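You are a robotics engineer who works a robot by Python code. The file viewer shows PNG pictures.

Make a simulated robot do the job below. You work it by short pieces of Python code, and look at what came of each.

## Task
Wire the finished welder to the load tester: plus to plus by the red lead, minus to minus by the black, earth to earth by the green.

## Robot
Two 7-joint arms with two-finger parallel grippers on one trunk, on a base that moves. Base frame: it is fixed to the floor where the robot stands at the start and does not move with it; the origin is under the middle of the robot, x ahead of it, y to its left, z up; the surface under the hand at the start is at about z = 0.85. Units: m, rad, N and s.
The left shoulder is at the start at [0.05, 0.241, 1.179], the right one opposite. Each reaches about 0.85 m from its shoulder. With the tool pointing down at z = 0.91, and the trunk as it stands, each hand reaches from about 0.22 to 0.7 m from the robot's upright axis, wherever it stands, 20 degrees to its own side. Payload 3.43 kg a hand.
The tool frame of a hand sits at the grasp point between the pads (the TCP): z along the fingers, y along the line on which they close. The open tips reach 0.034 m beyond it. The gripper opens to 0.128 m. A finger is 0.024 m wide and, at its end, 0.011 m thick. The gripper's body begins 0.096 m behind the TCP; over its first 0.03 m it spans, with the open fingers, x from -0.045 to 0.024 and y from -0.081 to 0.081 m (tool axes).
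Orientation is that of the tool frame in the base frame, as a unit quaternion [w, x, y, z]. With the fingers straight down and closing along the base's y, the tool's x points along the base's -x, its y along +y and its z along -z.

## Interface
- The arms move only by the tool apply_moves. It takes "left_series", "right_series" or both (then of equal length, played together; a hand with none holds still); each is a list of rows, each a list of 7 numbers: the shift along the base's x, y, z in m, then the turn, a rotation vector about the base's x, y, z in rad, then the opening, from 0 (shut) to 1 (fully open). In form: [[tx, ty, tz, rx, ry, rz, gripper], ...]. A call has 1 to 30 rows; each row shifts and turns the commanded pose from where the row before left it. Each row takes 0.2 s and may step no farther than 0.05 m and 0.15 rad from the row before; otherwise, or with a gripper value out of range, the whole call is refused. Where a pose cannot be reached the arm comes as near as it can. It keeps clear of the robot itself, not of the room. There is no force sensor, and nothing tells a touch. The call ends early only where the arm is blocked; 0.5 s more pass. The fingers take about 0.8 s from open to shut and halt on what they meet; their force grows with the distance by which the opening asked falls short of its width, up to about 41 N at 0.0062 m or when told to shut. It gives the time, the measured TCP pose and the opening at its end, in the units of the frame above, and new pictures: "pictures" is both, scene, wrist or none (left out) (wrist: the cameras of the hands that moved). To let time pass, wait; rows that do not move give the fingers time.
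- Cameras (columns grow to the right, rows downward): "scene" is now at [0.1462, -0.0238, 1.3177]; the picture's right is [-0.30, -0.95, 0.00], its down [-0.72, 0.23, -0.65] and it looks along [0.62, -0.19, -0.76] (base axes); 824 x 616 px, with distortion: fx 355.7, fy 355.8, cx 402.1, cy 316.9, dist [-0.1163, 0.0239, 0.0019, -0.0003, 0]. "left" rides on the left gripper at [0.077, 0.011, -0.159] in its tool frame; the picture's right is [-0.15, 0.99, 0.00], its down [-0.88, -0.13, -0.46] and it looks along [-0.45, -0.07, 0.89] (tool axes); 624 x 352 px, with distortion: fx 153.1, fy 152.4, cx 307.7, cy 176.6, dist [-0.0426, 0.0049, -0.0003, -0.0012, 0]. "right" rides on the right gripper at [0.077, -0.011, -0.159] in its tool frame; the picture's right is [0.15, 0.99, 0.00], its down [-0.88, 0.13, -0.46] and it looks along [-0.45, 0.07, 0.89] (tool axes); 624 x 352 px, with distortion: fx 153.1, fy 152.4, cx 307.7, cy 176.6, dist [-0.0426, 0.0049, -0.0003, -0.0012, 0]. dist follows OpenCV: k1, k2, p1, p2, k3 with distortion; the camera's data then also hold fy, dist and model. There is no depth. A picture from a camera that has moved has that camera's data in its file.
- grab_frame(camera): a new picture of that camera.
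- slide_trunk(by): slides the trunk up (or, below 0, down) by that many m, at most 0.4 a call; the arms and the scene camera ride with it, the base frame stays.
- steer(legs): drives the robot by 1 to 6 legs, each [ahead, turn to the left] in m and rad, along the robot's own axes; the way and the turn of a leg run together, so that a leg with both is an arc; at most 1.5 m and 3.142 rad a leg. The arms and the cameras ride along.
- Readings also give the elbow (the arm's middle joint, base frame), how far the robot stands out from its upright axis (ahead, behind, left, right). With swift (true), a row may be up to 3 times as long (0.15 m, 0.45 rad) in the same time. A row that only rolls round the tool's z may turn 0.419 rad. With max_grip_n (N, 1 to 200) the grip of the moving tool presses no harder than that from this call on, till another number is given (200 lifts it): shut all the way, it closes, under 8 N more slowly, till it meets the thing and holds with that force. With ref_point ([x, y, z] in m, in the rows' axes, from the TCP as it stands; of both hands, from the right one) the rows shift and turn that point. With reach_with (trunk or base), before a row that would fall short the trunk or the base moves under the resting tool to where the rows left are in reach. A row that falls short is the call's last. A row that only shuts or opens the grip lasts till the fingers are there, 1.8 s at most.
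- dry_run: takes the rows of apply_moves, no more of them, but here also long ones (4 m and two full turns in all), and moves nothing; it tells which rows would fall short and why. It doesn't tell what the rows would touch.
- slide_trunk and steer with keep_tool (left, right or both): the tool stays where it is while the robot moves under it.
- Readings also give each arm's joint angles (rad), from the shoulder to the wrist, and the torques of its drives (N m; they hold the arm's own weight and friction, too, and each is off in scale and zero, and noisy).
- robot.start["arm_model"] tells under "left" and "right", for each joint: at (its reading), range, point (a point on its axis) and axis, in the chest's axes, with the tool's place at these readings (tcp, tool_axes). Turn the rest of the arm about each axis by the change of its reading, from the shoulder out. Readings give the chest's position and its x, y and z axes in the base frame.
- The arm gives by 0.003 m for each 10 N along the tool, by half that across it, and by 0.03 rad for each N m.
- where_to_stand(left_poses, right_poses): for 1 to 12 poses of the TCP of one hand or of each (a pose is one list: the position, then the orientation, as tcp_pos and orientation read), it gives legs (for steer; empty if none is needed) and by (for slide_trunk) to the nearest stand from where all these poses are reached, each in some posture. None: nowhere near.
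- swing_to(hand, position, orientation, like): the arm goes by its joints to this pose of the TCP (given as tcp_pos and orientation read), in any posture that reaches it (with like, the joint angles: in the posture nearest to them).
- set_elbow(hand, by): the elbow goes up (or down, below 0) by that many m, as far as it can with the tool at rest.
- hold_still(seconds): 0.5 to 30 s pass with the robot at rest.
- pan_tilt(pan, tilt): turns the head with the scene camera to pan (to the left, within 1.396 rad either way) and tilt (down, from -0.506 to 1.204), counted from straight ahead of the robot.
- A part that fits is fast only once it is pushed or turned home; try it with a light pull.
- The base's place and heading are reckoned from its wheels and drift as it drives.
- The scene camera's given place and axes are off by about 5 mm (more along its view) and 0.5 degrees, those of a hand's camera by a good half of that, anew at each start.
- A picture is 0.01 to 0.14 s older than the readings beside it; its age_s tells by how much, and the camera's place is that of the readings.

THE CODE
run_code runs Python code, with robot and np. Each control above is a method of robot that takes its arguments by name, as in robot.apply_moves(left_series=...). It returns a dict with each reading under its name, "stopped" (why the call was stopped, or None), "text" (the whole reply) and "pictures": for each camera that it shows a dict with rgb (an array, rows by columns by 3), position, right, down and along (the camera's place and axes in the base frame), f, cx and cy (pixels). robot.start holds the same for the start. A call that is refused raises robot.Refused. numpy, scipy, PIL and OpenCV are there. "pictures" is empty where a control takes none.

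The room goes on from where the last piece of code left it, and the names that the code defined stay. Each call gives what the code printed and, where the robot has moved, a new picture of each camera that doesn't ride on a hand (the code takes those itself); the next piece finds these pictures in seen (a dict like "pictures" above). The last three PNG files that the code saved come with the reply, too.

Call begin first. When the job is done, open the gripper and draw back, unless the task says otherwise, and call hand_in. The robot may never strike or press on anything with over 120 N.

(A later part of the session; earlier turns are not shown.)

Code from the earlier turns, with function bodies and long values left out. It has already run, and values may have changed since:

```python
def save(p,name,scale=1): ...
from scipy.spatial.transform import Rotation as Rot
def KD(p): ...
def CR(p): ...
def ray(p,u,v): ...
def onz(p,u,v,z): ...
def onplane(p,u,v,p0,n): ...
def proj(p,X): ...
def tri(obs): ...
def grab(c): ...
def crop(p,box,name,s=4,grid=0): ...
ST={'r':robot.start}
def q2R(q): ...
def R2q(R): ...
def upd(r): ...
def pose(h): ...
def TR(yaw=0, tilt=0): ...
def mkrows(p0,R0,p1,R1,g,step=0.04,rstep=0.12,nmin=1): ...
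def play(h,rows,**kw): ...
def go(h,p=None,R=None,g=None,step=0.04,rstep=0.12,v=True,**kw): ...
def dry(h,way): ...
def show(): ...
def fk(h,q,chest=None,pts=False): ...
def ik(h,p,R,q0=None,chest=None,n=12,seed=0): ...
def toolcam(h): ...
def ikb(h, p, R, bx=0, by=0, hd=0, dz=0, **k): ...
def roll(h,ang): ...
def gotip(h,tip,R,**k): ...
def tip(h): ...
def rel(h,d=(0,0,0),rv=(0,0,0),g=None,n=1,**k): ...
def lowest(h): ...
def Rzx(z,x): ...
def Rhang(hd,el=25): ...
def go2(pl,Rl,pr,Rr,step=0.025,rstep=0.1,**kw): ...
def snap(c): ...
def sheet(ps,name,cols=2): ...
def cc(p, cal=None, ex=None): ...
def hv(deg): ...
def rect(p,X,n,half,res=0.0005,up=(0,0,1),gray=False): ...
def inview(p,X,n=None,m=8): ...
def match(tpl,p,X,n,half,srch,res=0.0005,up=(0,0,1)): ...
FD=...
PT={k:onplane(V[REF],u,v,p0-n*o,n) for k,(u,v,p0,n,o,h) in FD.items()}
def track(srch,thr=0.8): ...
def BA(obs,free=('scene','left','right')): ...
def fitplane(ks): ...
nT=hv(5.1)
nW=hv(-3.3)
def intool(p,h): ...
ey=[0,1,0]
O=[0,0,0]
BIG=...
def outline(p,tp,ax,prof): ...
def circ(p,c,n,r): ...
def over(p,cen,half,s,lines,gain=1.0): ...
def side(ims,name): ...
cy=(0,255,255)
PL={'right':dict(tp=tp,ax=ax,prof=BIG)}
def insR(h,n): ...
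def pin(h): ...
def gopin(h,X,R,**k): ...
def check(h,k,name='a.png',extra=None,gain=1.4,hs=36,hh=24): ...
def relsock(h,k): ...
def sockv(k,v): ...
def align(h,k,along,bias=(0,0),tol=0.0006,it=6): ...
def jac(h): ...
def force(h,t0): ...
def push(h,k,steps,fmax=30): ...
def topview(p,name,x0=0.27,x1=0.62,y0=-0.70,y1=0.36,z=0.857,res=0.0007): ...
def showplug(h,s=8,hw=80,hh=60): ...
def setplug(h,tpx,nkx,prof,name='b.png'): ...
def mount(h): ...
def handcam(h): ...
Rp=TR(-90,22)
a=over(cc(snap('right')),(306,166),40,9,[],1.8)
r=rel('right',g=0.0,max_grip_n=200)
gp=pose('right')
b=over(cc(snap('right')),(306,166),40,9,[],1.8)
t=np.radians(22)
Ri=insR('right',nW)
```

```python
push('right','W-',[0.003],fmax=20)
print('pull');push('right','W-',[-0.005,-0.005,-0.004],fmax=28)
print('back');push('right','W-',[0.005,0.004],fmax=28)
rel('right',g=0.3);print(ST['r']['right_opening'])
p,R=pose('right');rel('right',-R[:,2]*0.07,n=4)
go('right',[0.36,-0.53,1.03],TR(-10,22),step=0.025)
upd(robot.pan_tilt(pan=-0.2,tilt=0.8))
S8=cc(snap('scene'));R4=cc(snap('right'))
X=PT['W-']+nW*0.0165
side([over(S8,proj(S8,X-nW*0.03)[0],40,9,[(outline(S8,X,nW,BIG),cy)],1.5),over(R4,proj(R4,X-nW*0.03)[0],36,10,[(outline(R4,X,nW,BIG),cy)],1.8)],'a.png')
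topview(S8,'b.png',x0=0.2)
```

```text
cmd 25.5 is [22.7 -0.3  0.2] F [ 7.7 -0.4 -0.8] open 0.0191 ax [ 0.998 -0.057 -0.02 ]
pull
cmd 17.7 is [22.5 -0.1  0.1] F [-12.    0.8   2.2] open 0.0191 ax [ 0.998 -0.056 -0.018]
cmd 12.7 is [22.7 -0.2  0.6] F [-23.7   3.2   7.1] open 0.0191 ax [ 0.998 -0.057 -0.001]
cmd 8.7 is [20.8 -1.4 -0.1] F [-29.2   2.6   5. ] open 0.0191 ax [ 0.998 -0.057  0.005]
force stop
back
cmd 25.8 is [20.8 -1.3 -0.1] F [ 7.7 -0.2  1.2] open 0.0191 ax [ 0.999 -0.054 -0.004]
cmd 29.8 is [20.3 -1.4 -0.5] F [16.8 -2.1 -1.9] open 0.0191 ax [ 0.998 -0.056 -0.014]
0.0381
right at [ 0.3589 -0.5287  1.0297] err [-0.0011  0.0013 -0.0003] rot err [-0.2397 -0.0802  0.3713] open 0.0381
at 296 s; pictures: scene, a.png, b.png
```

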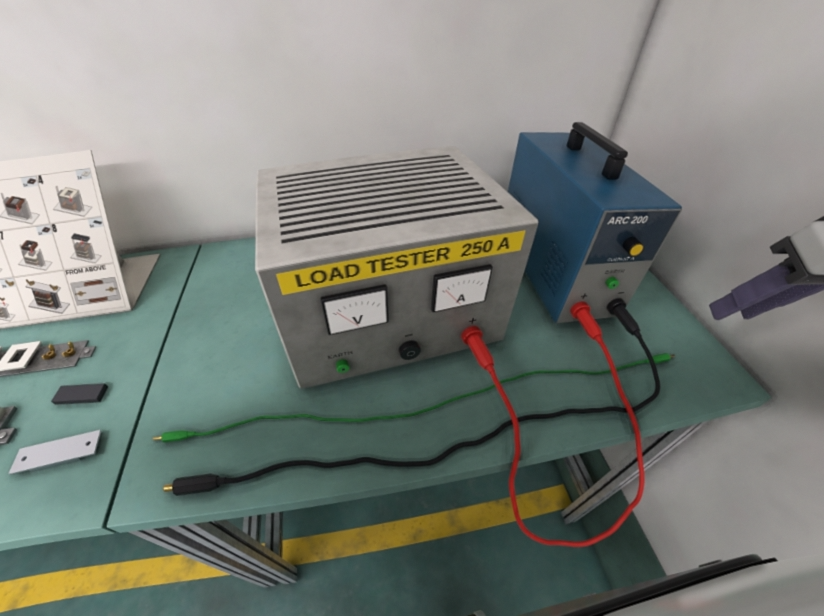

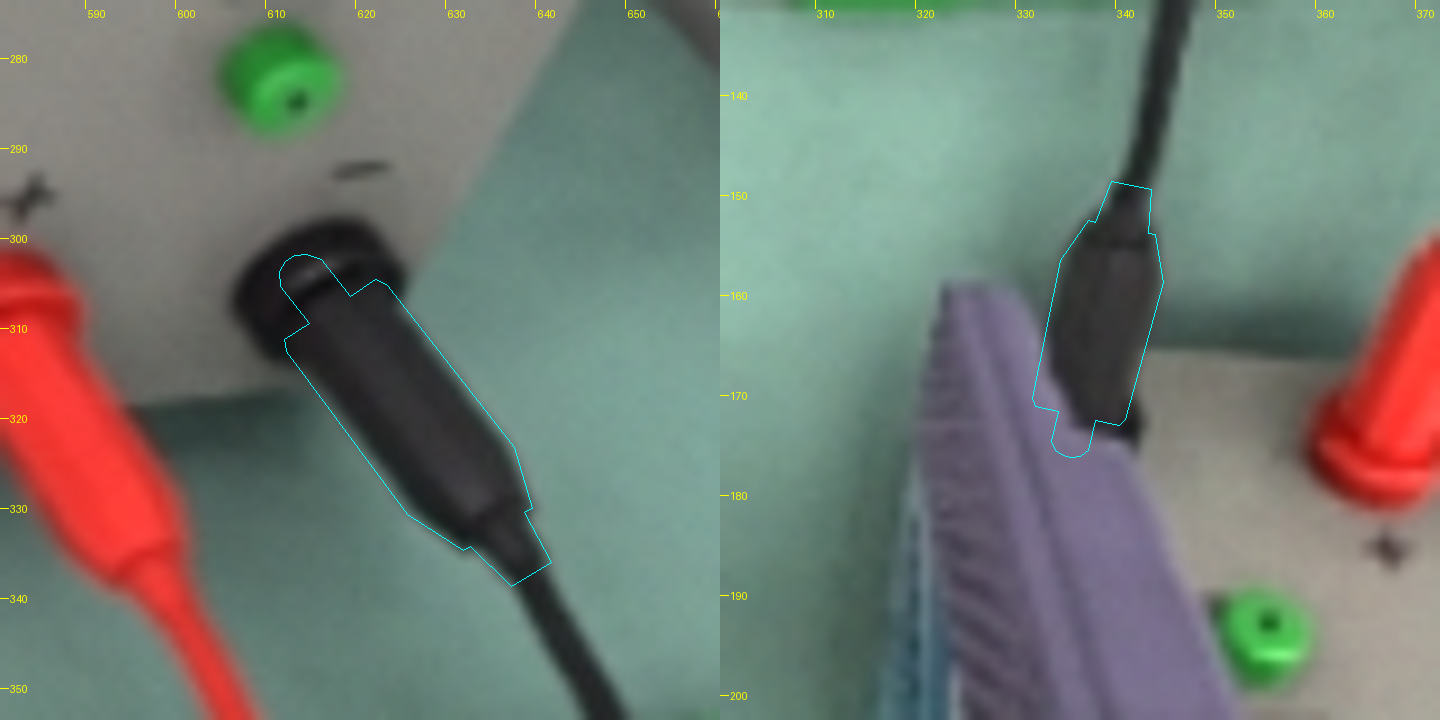

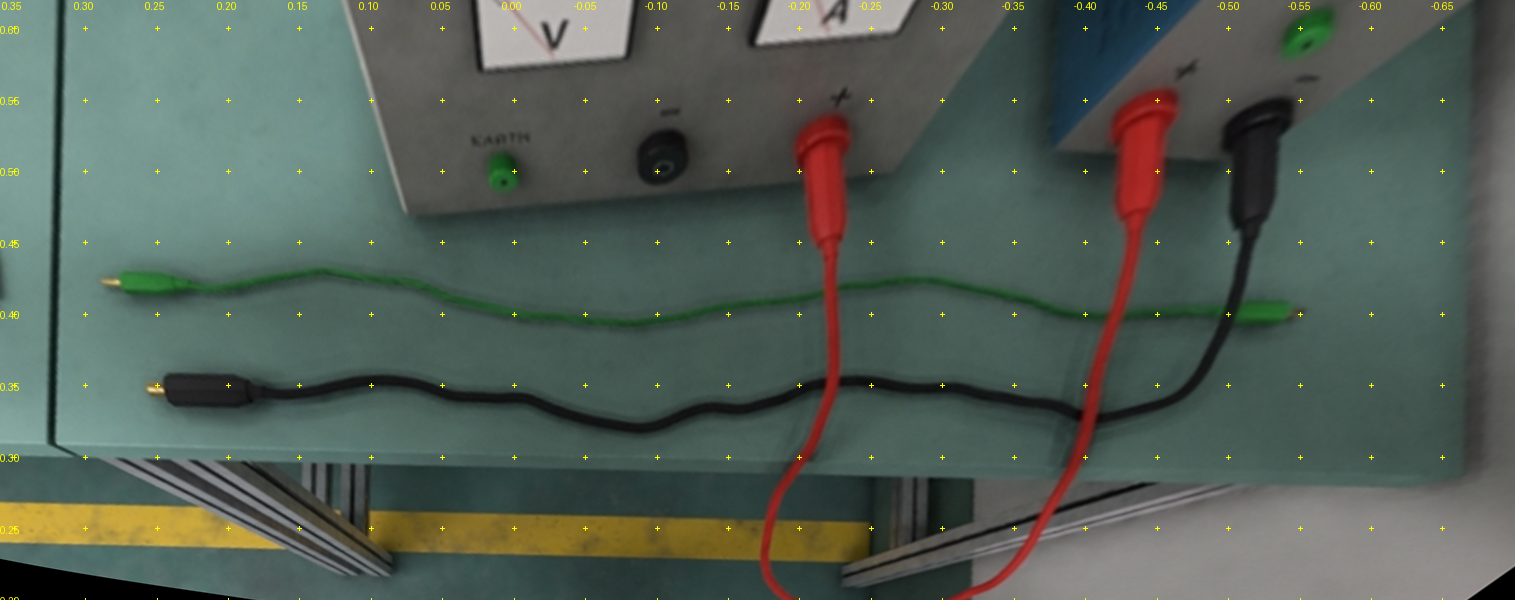

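```python
for h,pre in [('left',[([0.36,0.25,1.0],TR(90,22))]),('right',[([0.37,-0.1,1.05],TR(20,22)),([0.36,0.15,1.0],TR(85,22))])]:
    print(h,dry(h,pre+[([0.347,0.203,0.888],TR(90,22)),([0.36,0.1,0.96],TR(60,22)),([0.37,-0.1,0.95],TR(5,22)),([0.39,-0.103,0.93],TR(5,22)),([0.44,-0.098,0.93],TR(5,22))]))
```

```text
left every row is in reach
right right hand would fall short: row 3 (row 3: joint 7 at its end (1 is at the shoulder); short by 0.017 m and 0.017 rad; another posture of the arm reaches the last pose; with reach_with the robot looks for a place from which the rows are in reach)
at 296 s; pictures: scene
```

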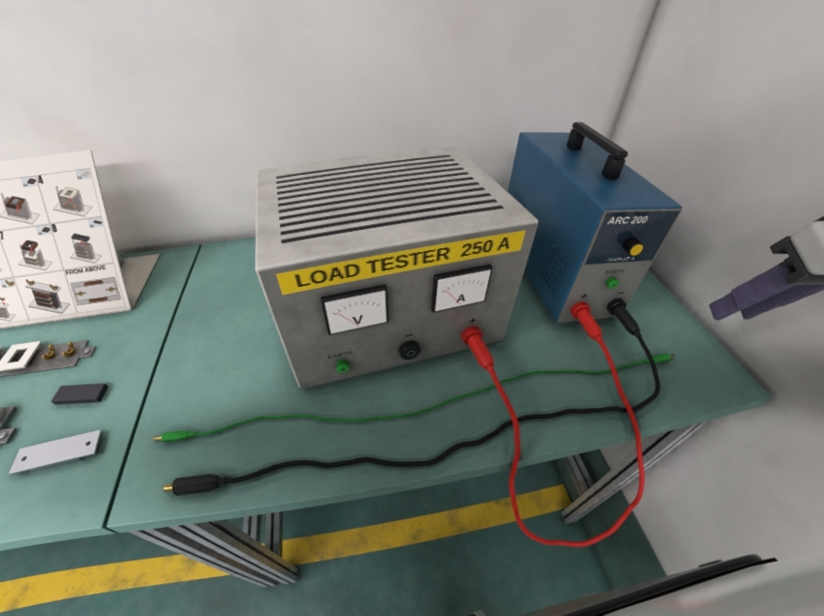

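```python
Rp=TR(90,22)
upd(robot.pan_tilt(pan=0.15,tilt=0.8))
go('left',[0.36,0.25,1.0],Rp,g=0.3,step=0.03)
gotip('left',[0.347,0.212,0.90],Rp,step=0.02)
q=cc(snap('left'));a=topview(q,None,0.30,0.44,0.15,0.30,0.8605,0.0002)
q=cc(snap('scene'));b=topview(q,None,0.30,0.44,0.15,0.30,0.8605,0.0002)
side([a,b],'a.png')
```

```text
left at [0.3635 0.2505 1.0002] err [0.0035 0.0005 0.0002] rot err [-0.1432  0.0663  0.5084] open 0.0386
left at [0.3471 0.1991 0.9319] err [ 0.0001 -0.0002  0.0004] rot err [ 0.0159  0.0309 -0.1591] open 0.0386
at 301 s; pictures: scene, a.png
```

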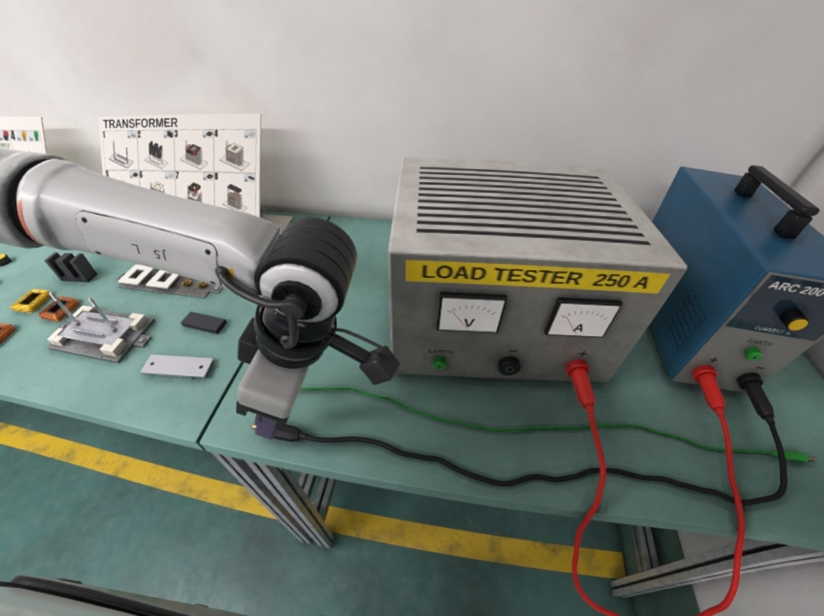

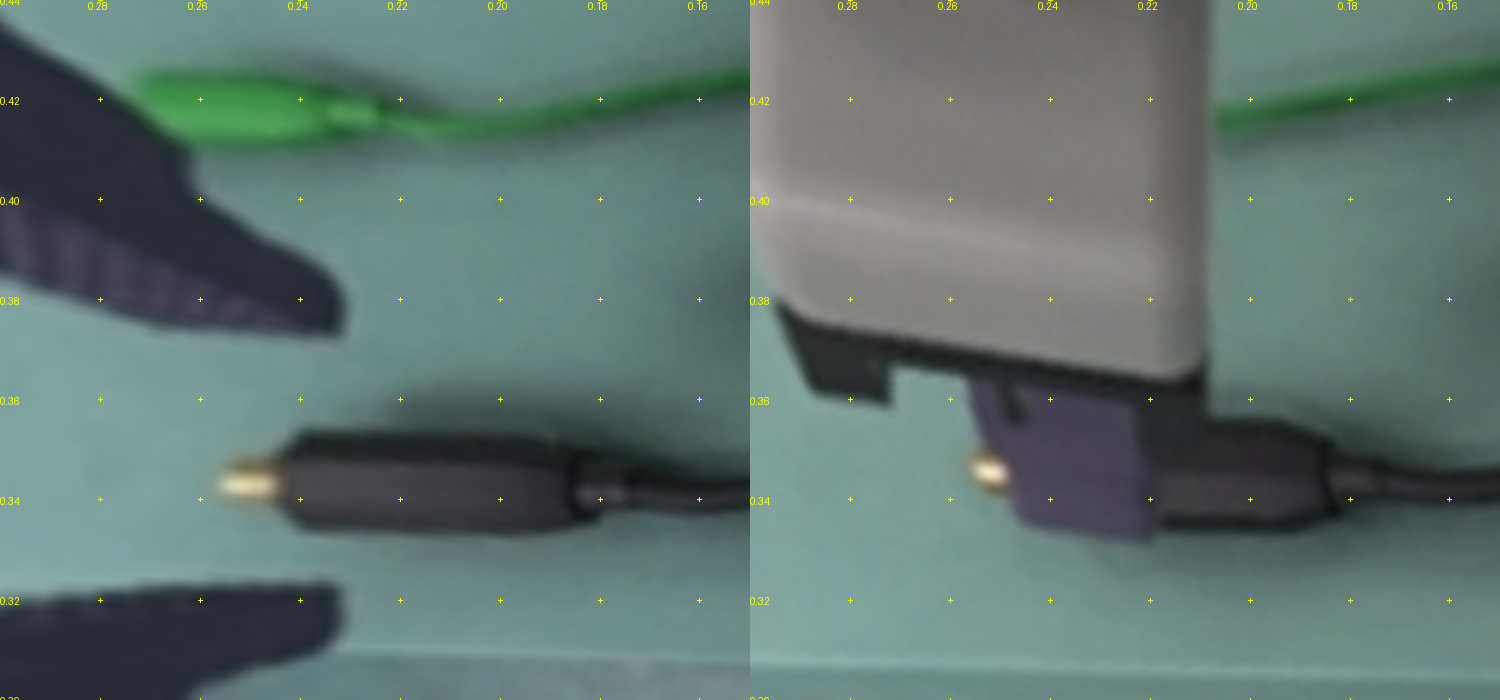

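```python
gotip('left',[0.3445,0.213,0.878],Rp,step=0.01)
gotip('left',[0.3445,0.213,0.864],Rp,step=0.005)
gotip('left',[0.3445,0.213,0.8565],Rp,step=0.004);print(lowest('left'),ST['r']['left_joint torques'])
r=rel('left',g=0.0,max_grip_n=200);print(r['left_opening'])
gp=pose('left');print(gp[1].T@(np.array([0.3445,0.2555,0.860])-gp[0]))
rel('left',(0,-0.01,0.04),n=4);print(ST['r']['left_opening'])
Rs=Rot.from_euler('y',22,degrees=True).as_matrix()@TR(90,20)
print(dry('left',[([0.35,0.09,1.03],Rs)]))
go('left',[0.35,0.09,1.03],Rs,step=0.02)
upd(robot.hold_still(seconds=0.5))
def showplug(h,s=10,hw=65,hh=45):
    P1=intool(snap('scene'),h);PR=handcam(h)
    u,v=proj(P1,[0,0,0.028])[0];u=int(u);v=int(v);crop(P1,(u-hw,v-hh,u+hw,v+hh),'a.png',s,10);print(P1['position']);return P1,PR
P1,PR=showplug('left')
```

```text
left at [0.3437 0.1989 0.9073] err [-0.0008 -0.0014 -0.0022] rot err [-0.0636  0.1414 -0.3028] open 0.0386
left at [0.3451 0.2019 0.8958] err [0.0006 0.0016 0.0003] rot err [-0.0636  0.1414 -0.3028] open 0.0386
left at [0.3441 0.2007 0.8902] err [-0.0004  0.0004  0.0022] rot err [-0.0636 -0.3005  0.2718] open 0.0386
0.8540203218722017 [9.02, 0.46, 3.46, 0.57, -0.1, 0.49, 0.07]
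0.0189
[-0.0395 -0.0005  0.0484]
0.0189
every row is in reach
left at [0.3494 0.0892 1.0284] err [-0.0006 -0.0008 -0.0016] rot err [-0.0578 -0.1574  0.1373] open 0.0189
[ 0.0058  0.2895 -0.2069]
at 309 s; pictures: scene, a.png
```

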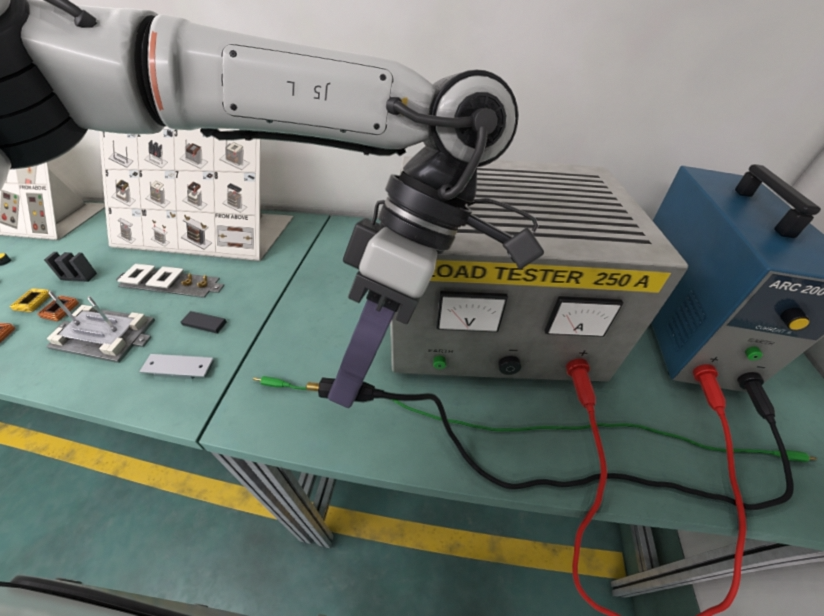

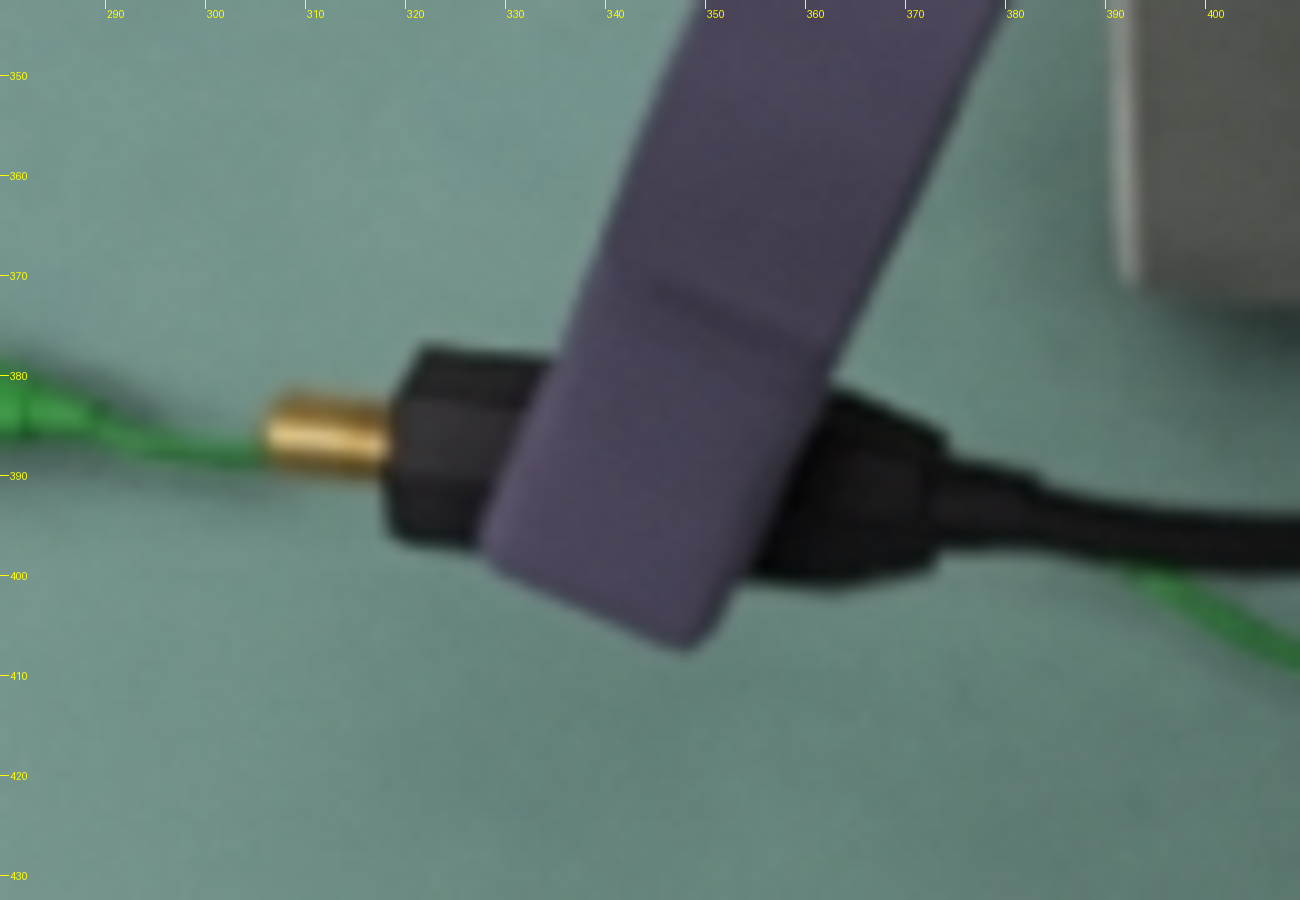

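```python
def setplug(h,tpx,nkx,prof,c1=None,c2=None,name='b.png'):
    tp=onplane(P1,*tpx,O,ey);nk=onplane(P1,*nkx,O,ey);ax=(tp-nk)/np.linalg.norm(tp-nk);t2=tp.copy()
    if c1 is not None:
        yy=np.sign(P1['position'][1])*(ST['r'][h+'_opening']/2+0.011)
        a,b=onplane(P1,*c1,[0,yy,0],ey),onplane(P1,*c2,[0,yy,0],ey);m=(a+b)/2;print('finger corners',a,b)
        t2=tp+np.array([-m[0],0,0.033-m[2]])
    print('tip',tp,'corrected',t2,'len',np.linalg.norm(tp-nk),'tilt',np.degrees(np.arctan2(ax[2],-ax[0])))
    PL[h]=dict(tp=t2,ax=ax,prof=prof)
    side([over(P1,proj(P1,tp-ax*.035)[0],60,6,[(outline(P1,tp,ax,prof),cy)]),over(PR,proj(PR,t2-ax*.035)[0],30,12,[(outline(PR,t2,ax,prof),cy)],1.4)],name)
setplug('left',(305.3,385.5),(383,393.4),BIG,(326.7,398.3),(349,408.7))
Ri=insR('left',nT)
go('left',[0.35,0.03,0.99],TR(45,22),step=0.02,rstep=0.08)
go('left',[0.36,-0.04,0.97],TR(10,22),step=0.02,rstep=0.08)
gopin('left',PT['T-']-nT*0.035+[0,0,0.01],Ri,step=0.015)
align('left','T-',-0.012,tol=0.0009,it=3)
upd(robot.pan_tilt(pan=-0.2,tilt=0.8))
Q=check('left','T-',gain=1.8,extra=['right'],hh=24)
```

```text
finger corners [-0.0127  0.0205  0.0322] [0.0114 0.0205 0.0329]
tip [-0.0398  0.      0.0462] corrected [-0.0392  0.      0.0467] len 0.08254020617413117 tilt 22.262879986053534
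left at [0.3491 0.0301 0.9898] err [-0.0009  0.0001 -0.0002] rot err [ 0.552   0.0457 -0.3606] open 0.0189
left at [ 0.3591 -0.0418  0.97  ] err [-0.0009 -0.0018  0.    ] rot err [-0.2032  0.1069  0.0154] open 0.0189
left at [ 0.3796 -0.1007  0.945 ] err [ 0.0036  0.002  -0.    ] rot err [0.3714 0.1096 0.1162] open 0.0189
aligned 1 [-11.9324  -0.8149   0.3883]
pin rel. socket: along -0.0120 left -0.0009 up 0.0005 axis [ 0.9957  0.0929 -0.0013]
at 317 s; pictures: scene, b.png
```

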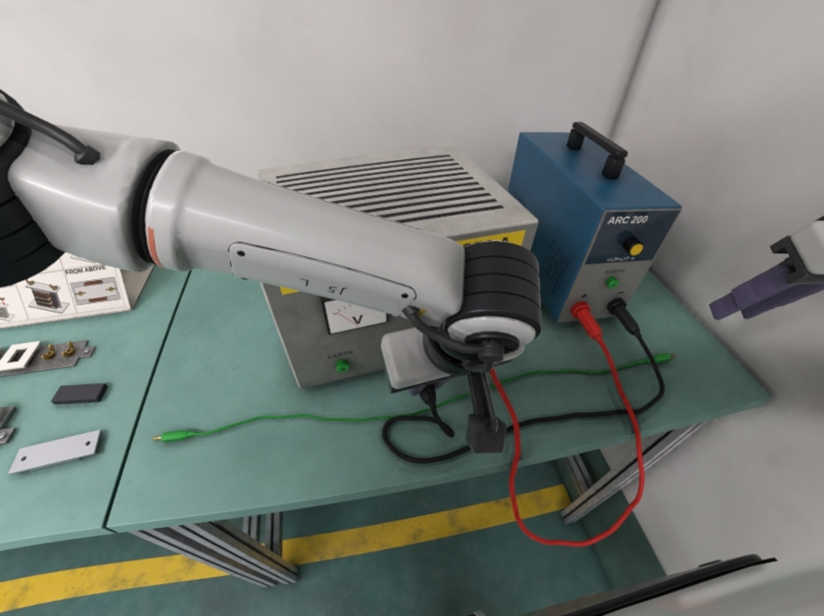

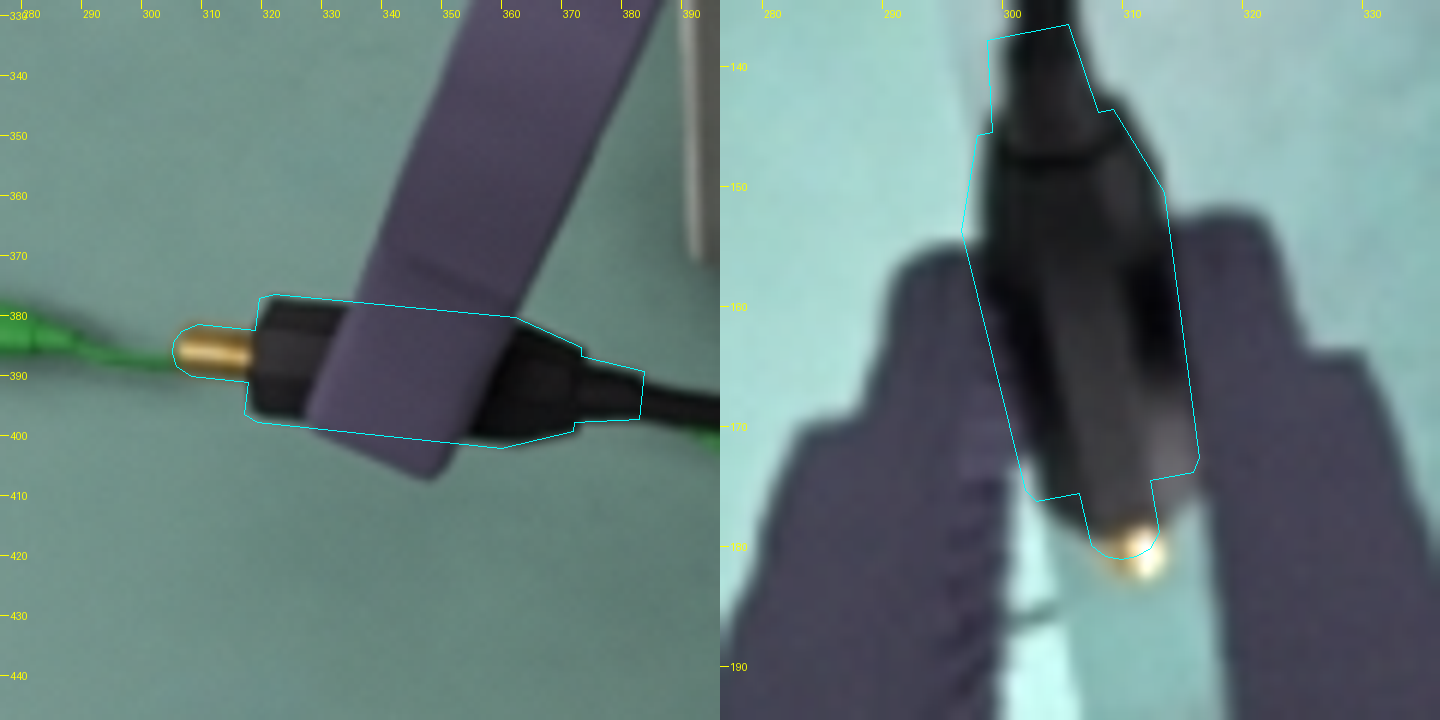

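View /workdir/runs/start0/a.png

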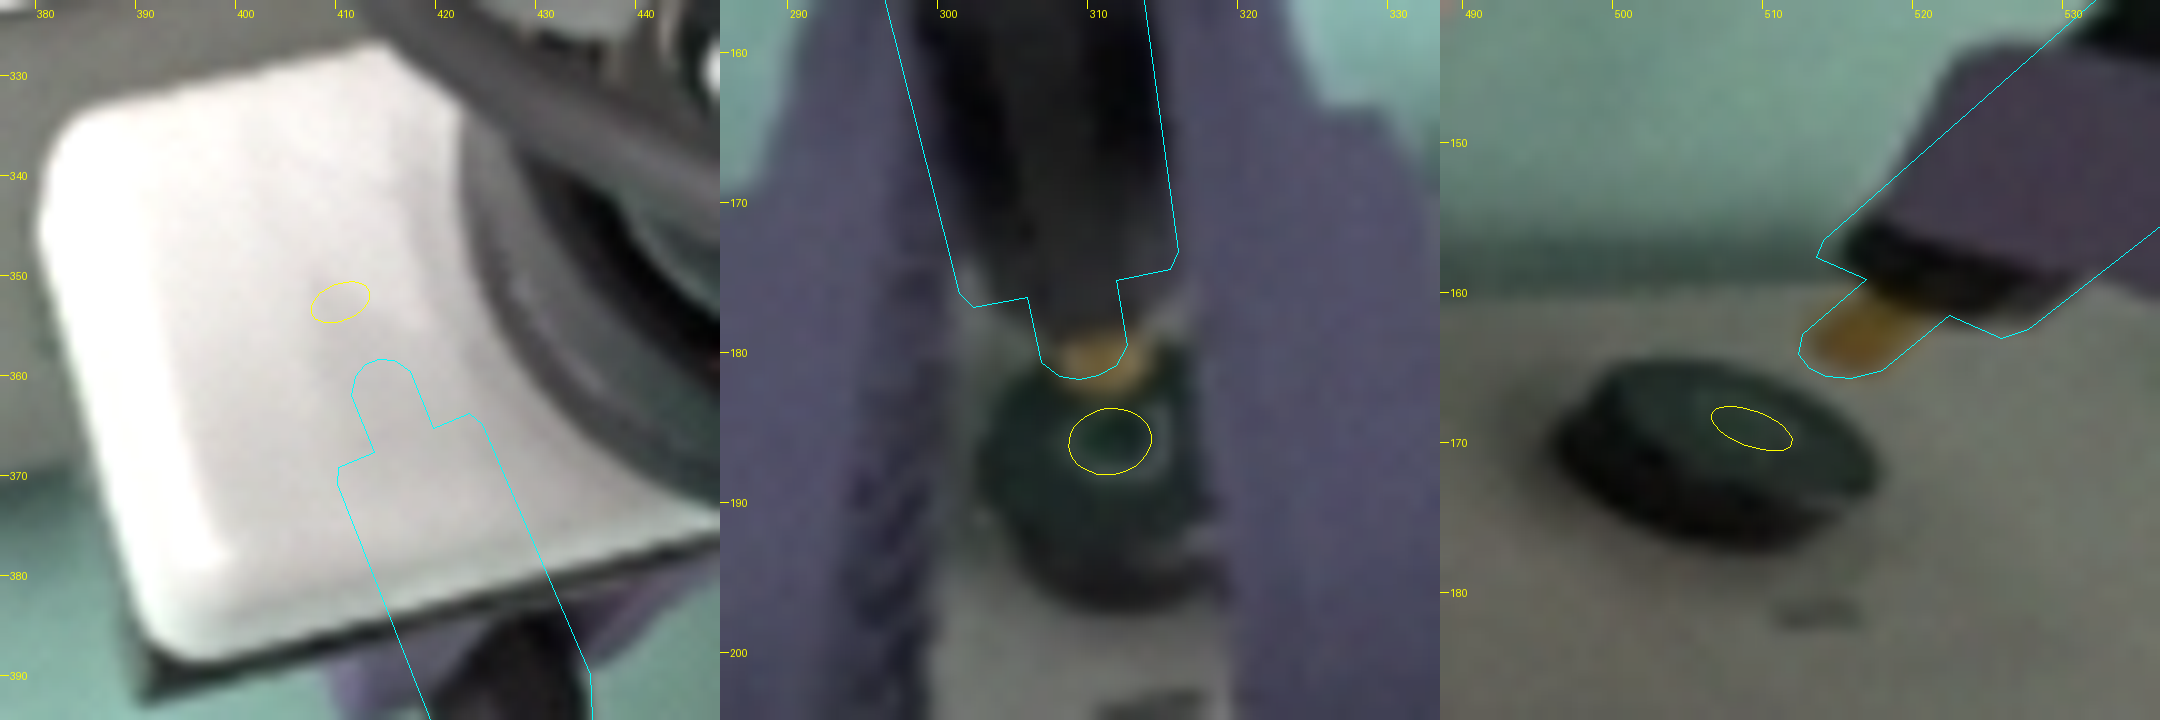

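```python
save(Q['left'],'c.png',2);save(Q['right'],'d.png',2)
```

```text
at 317 s; pictures: c.png, d.png
```

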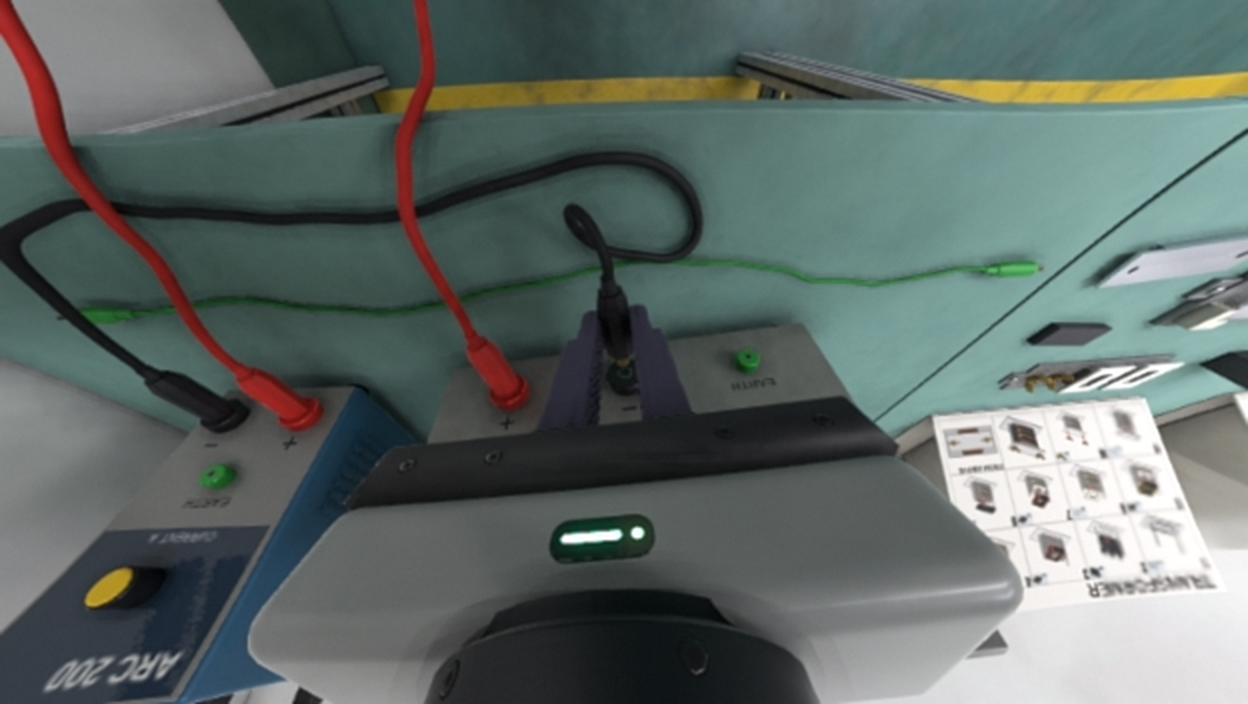

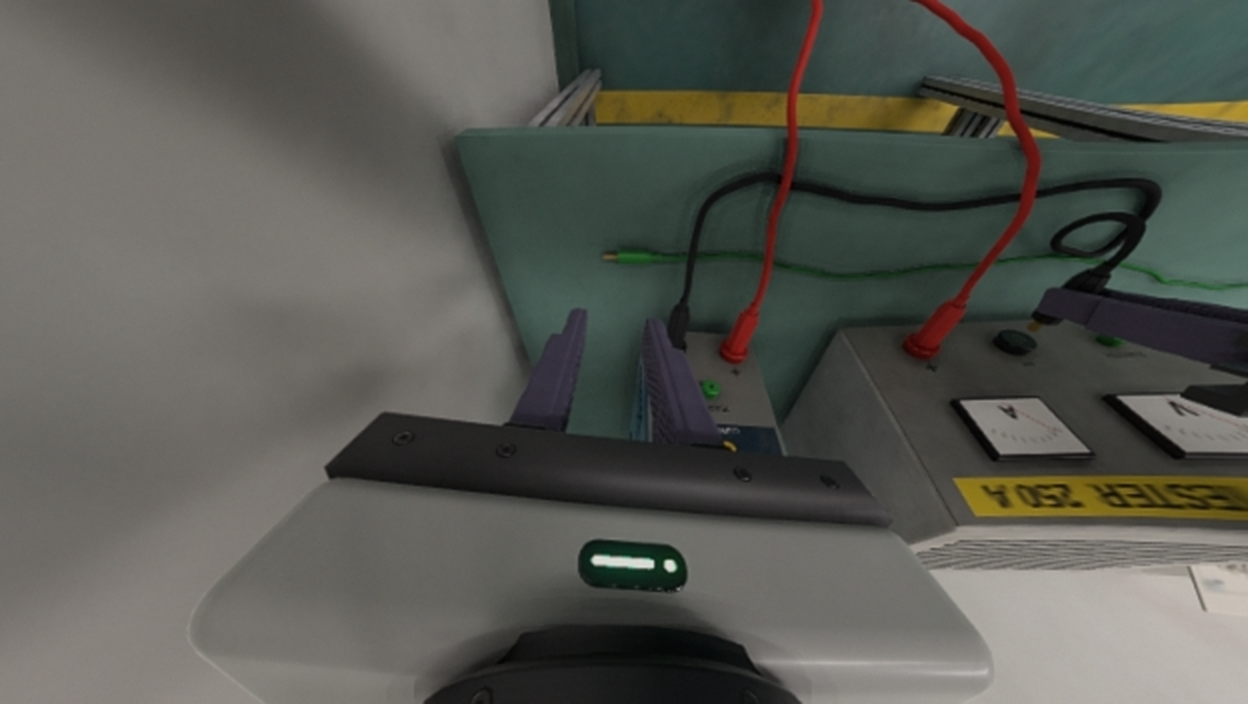

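```python
align('left','T-',-0.005,bias=(-0.0005,0.0),tol=0.0008,it=3)
push('left','T-',[0.003]*11,fmax=21)
def check2(h,k,o,name='a.png',gain=1.6,hh=24):
    n=FD[k][3];X,a=pin(h);ims=[];r=0.0045 if k[1]!='E' else 0.002;out={}
    for c in [h,o]:
        q=cc(snap(c));out[c]=q
        ims.append(over(q,proj(q,PT[k]-n*0.012)[0],hh,720//(2*hh),[(outline(q,X,a,PL[h]['prof']),cy),(circ(q,PT[k],n,r),(255,255,0))],gain))
    side(ims,name);print('rel',relsock(h,k)*1000);return out
Q=check2('left','T-','right')
```

```text
aligned 2 [-4.9944  0.7739 -0.156 ]
cmd -2.0 is [-2.2  0.1 -0.9] F [-0.1 -0.2 -1. ] open 0.0189 ax [ 0.996  0.089 -0.004]
cmd 1.0 is [ 1.7  0.3 -0.1] F [-0.4  0.3 -1. ] open 0.0189 ax [ 0.996  0.087 -0.004]
cmd 4.0 is [ 3.1  0.1 -0.9] F [ 1.5  0.  -0.6] open 0.0189 ax [ 0.996  0.087 -0.006]
cmd 7.0 is [ 3.4 -0.2 -1.3] F [ 5.5  0.7 -0. ] open 0.0189 ax [ 0.997  0.081 -0.012]
cmd 10.0 is [ 7.4  0.7 -0.9] F [3.5 2.3 1.1] open 0.0189 ax [ 0.997  0.082 -0.012]
cmd 13.0 is [11.6 -1.6 -1.6] F [3.6 1.  2.1] open 0.0189 ax [ 0.996  0.084 -0.016]
cmd 16.0 is [11.7 -1.2 -1. ] F [ 6.2 -0.6  1.1] open 0.0189 ax [ 0.996  0.082 -0.016]
cmd 19.0 is [13.1 -0.7 -2.2] F [ 8.8 -0.2  1.7] open 0.0189 ax [ 0.996  0.082 -0.02 ]
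cmd 22.0 is [14.2 -0.5 -1.6] F [12.  -1.8  1.1] open 0.0189 ax [ 0.996  0.084 -0.024]
cmd 25.0 is [13.7 -0.9 -0.7] F [15.5 -2.1  0.5] open 0.0189 ax [ 0.996  0.082 -0.028]
cmd 28.0 is [18.   0.2 -2. ] F [15.5 -1.9 -1.9] open 0.0189 ax [ 0.996  0.082 -0.026]
rel [18.0154  0.1954 -2.0433]
at 324 s; pictures: scene, a.png
```

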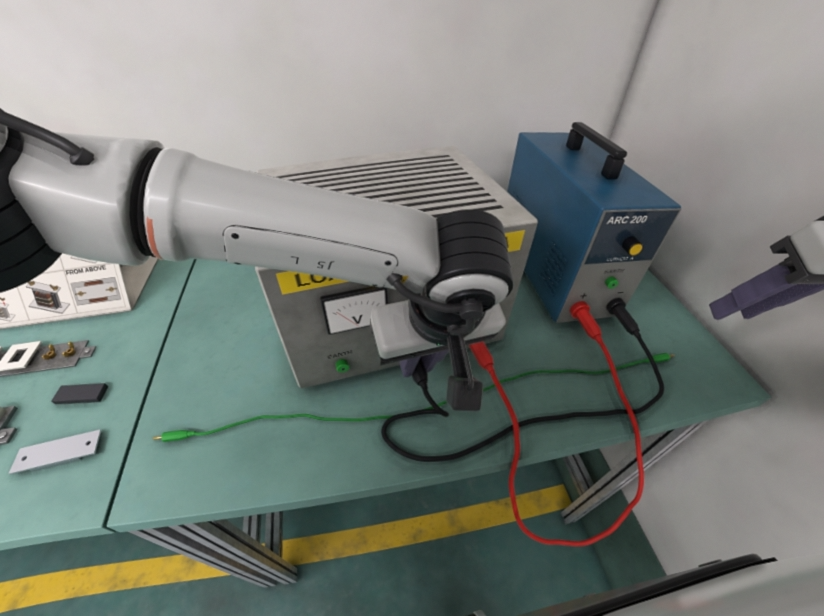

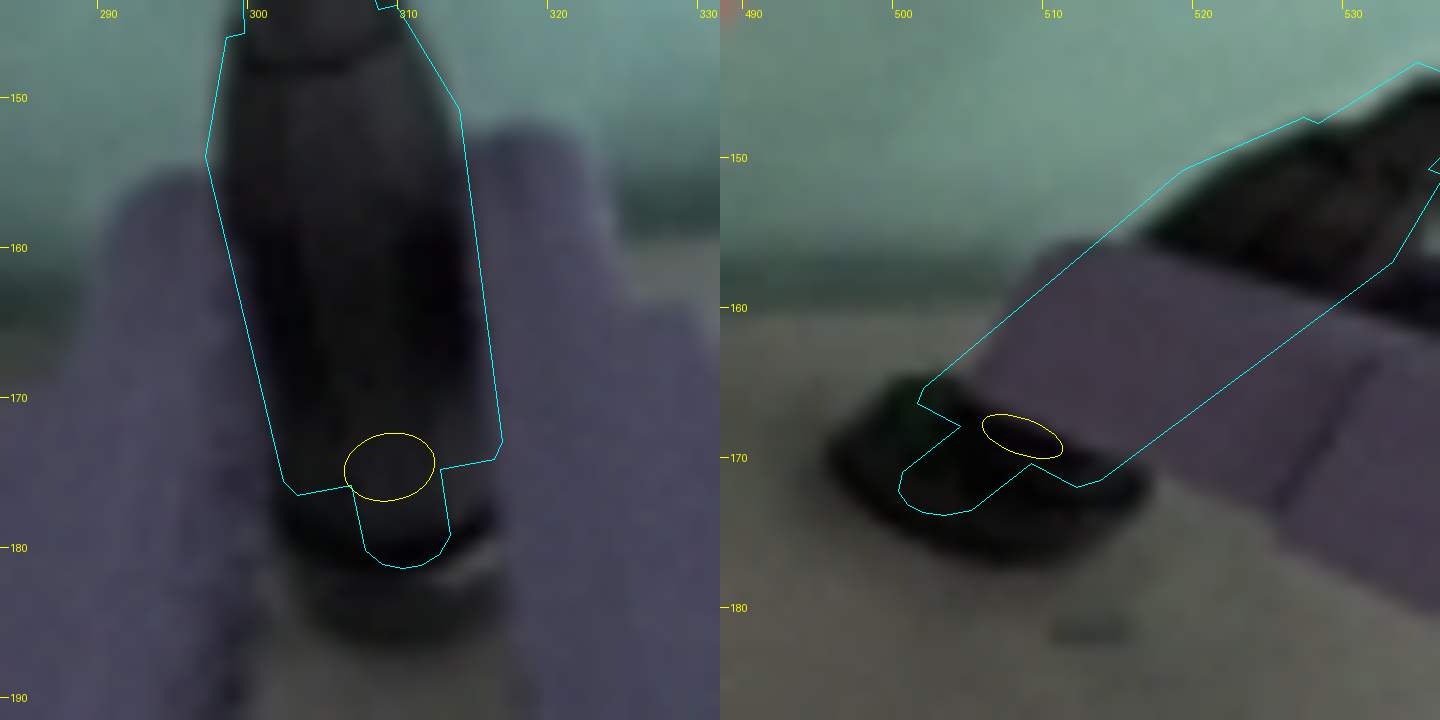

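```python
push('left','T-',[0.003],fmax=20)
print('pull');push('left','T-',[-0.005,-0.005,-0.005,-0.003],fmax=26)
print('back');push('left','T-',[0.005,0.005,0.005],fmax=30)
push('left','T-',[-0.006],fmax=30)
rel('left',g=0.3);print(ST['r']['left_opening'])
p,R=pose('left');rel('left',-R[:,2]*0.08,n=4)
go('left',[0.37,0.1,1.04],TR(30,22),step=0.025)
go('left',[0.38,0.25,1.03],TR(90,20),step=0.025)
upd(robot.pan_tilt(pan=-0.2,tilt=0.8))
S8=cc(snap('scene'));R4=cc(snap('right'))
X=PT['T-']+nT*0.0165
side([over(S8,proj(S8,X-nT*0.03)[0],40,9,[(outline(S8,X,nT,BIG),cy)],1.5),over(R4,proj(R4,X-nT*0.03)[0],36,10,[(outline(R4,X,nT,BIG),cy)],1.8)],'a.png')
topview(S8,'b.png',x0=0.2)
```

```text
cmd 21.0 is [18.   0.3 -2.1] F [3.7 0.5 2. ] open 0.0189 ax [ 0.996  0.082 -0.028]
pull
cmd 13.0 is [17.9  0.3 -2.1] F [-7.7  1.5  2.4] open 0.0189 ax [ 0.996  0.084 -0.026]
cmd 8.0 is [18.   0.2 -2. ] F [-16.5   3.7   4.4] open 0.0189 ax [ 0.997  0.082 -0.016]
cmd 3.0 is [17.6 -1.3 -1.5] F [-21.2   5.3   4.8] open 0.0189 ax [ 0.997  0.081 -0.008]
cmd -0.0 is [17.6 -1.2 -1.4] F [-25.7   5.7   5.8] open 0.0189 ax [ 0.997  0.083 -0.002]
back
cmd 22.6 is [17.6 -1.2 -1.5] F [ 5.5 -1.7 -0.9] open 0.0189 ax [ 0.997  0.082 -0.01 ]
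cmd 27.6 is [17.6 -1.4 -1.5] F [11.7 -3.2 -3.3] open 0.0189 ax [ 0.997  0.078 -0.014]
cmd 32.6 is [17.3 -0.8 -1.4] F [20.2 -3.8 -4.3] open 0.0189 ax [ 0.996  0.082 -0.022]
cmd 11.3 is [17.3 -1.  -1.4] F [-8.   2.6  1.1] open 0.0189 ax [ 0.997  0.08  -0.016]
0.0383
left at [0.3699 0.1007 1.0399] err [-0.0001  0.0007 -0.0001] rot err [ 0.0471 -0.0721  0.2245] open 0.0383
left at [0.3791 0.2528 1.0317] err [-0.0009  0.0028  0.0017] rot err [-0.3691  0.0939 -0.0658] open 0.0383
at 335 s; pictures: scene, a.png, b.png
```

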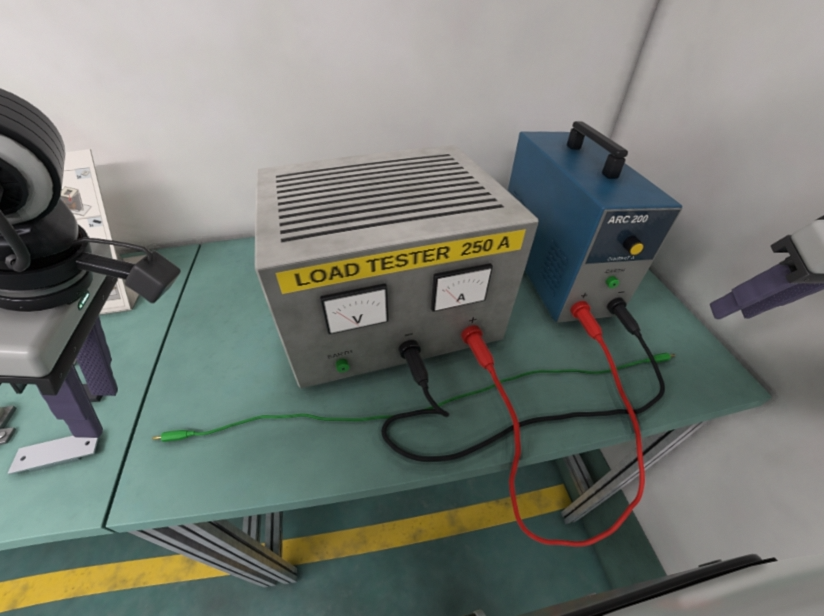

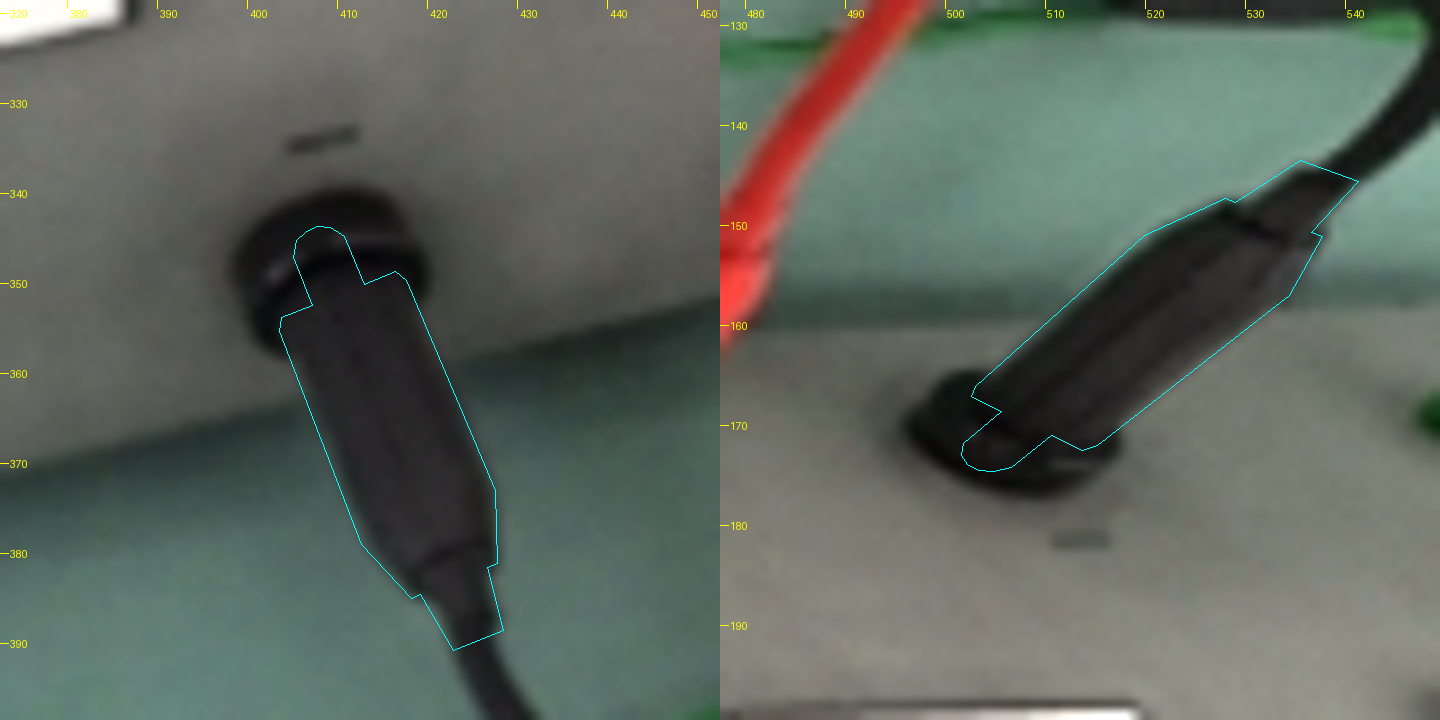

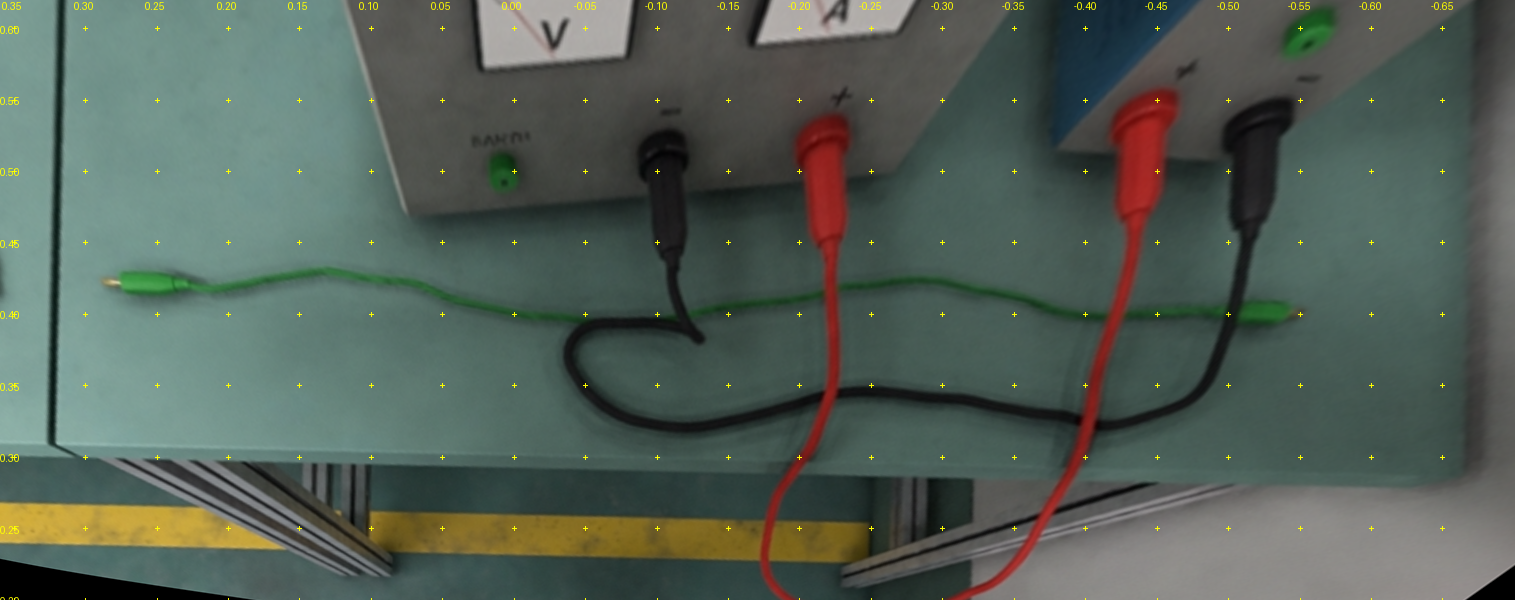

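```python
Rp=TR(90,16)
upd(robot.pan_tilt(pan=0.25,tilt=0.75))
gotip('left',[0.42,0.255,0.93],Rp,g=0.25,step=0.02)
gotip('left',[0.421,0.252,0.885],Rp,step=0.01)
q=cc(snap('left'));a=topview(q,None,0.37,0.47,0.20,0.31,0.856,0.00016)
b=topview(S8,None,0.37,0.47,0.20,0.31,0.856,0.00016)
side([a,b],'a.png')
```

```text
left at [0.4222 0.2436 0.9617] err [ 0.0022 -0.002  -0.001 ] rot err [ 0.2602 -0.      0.    ] open 0.032
left at [0.421  0.2439 0.9157] err [ 0.      0.0013 -0.002 ] rot err [-0.1522 -0.2294 -0.114 ] open 0.032
at 339 s; pictures: scene, a.png
```

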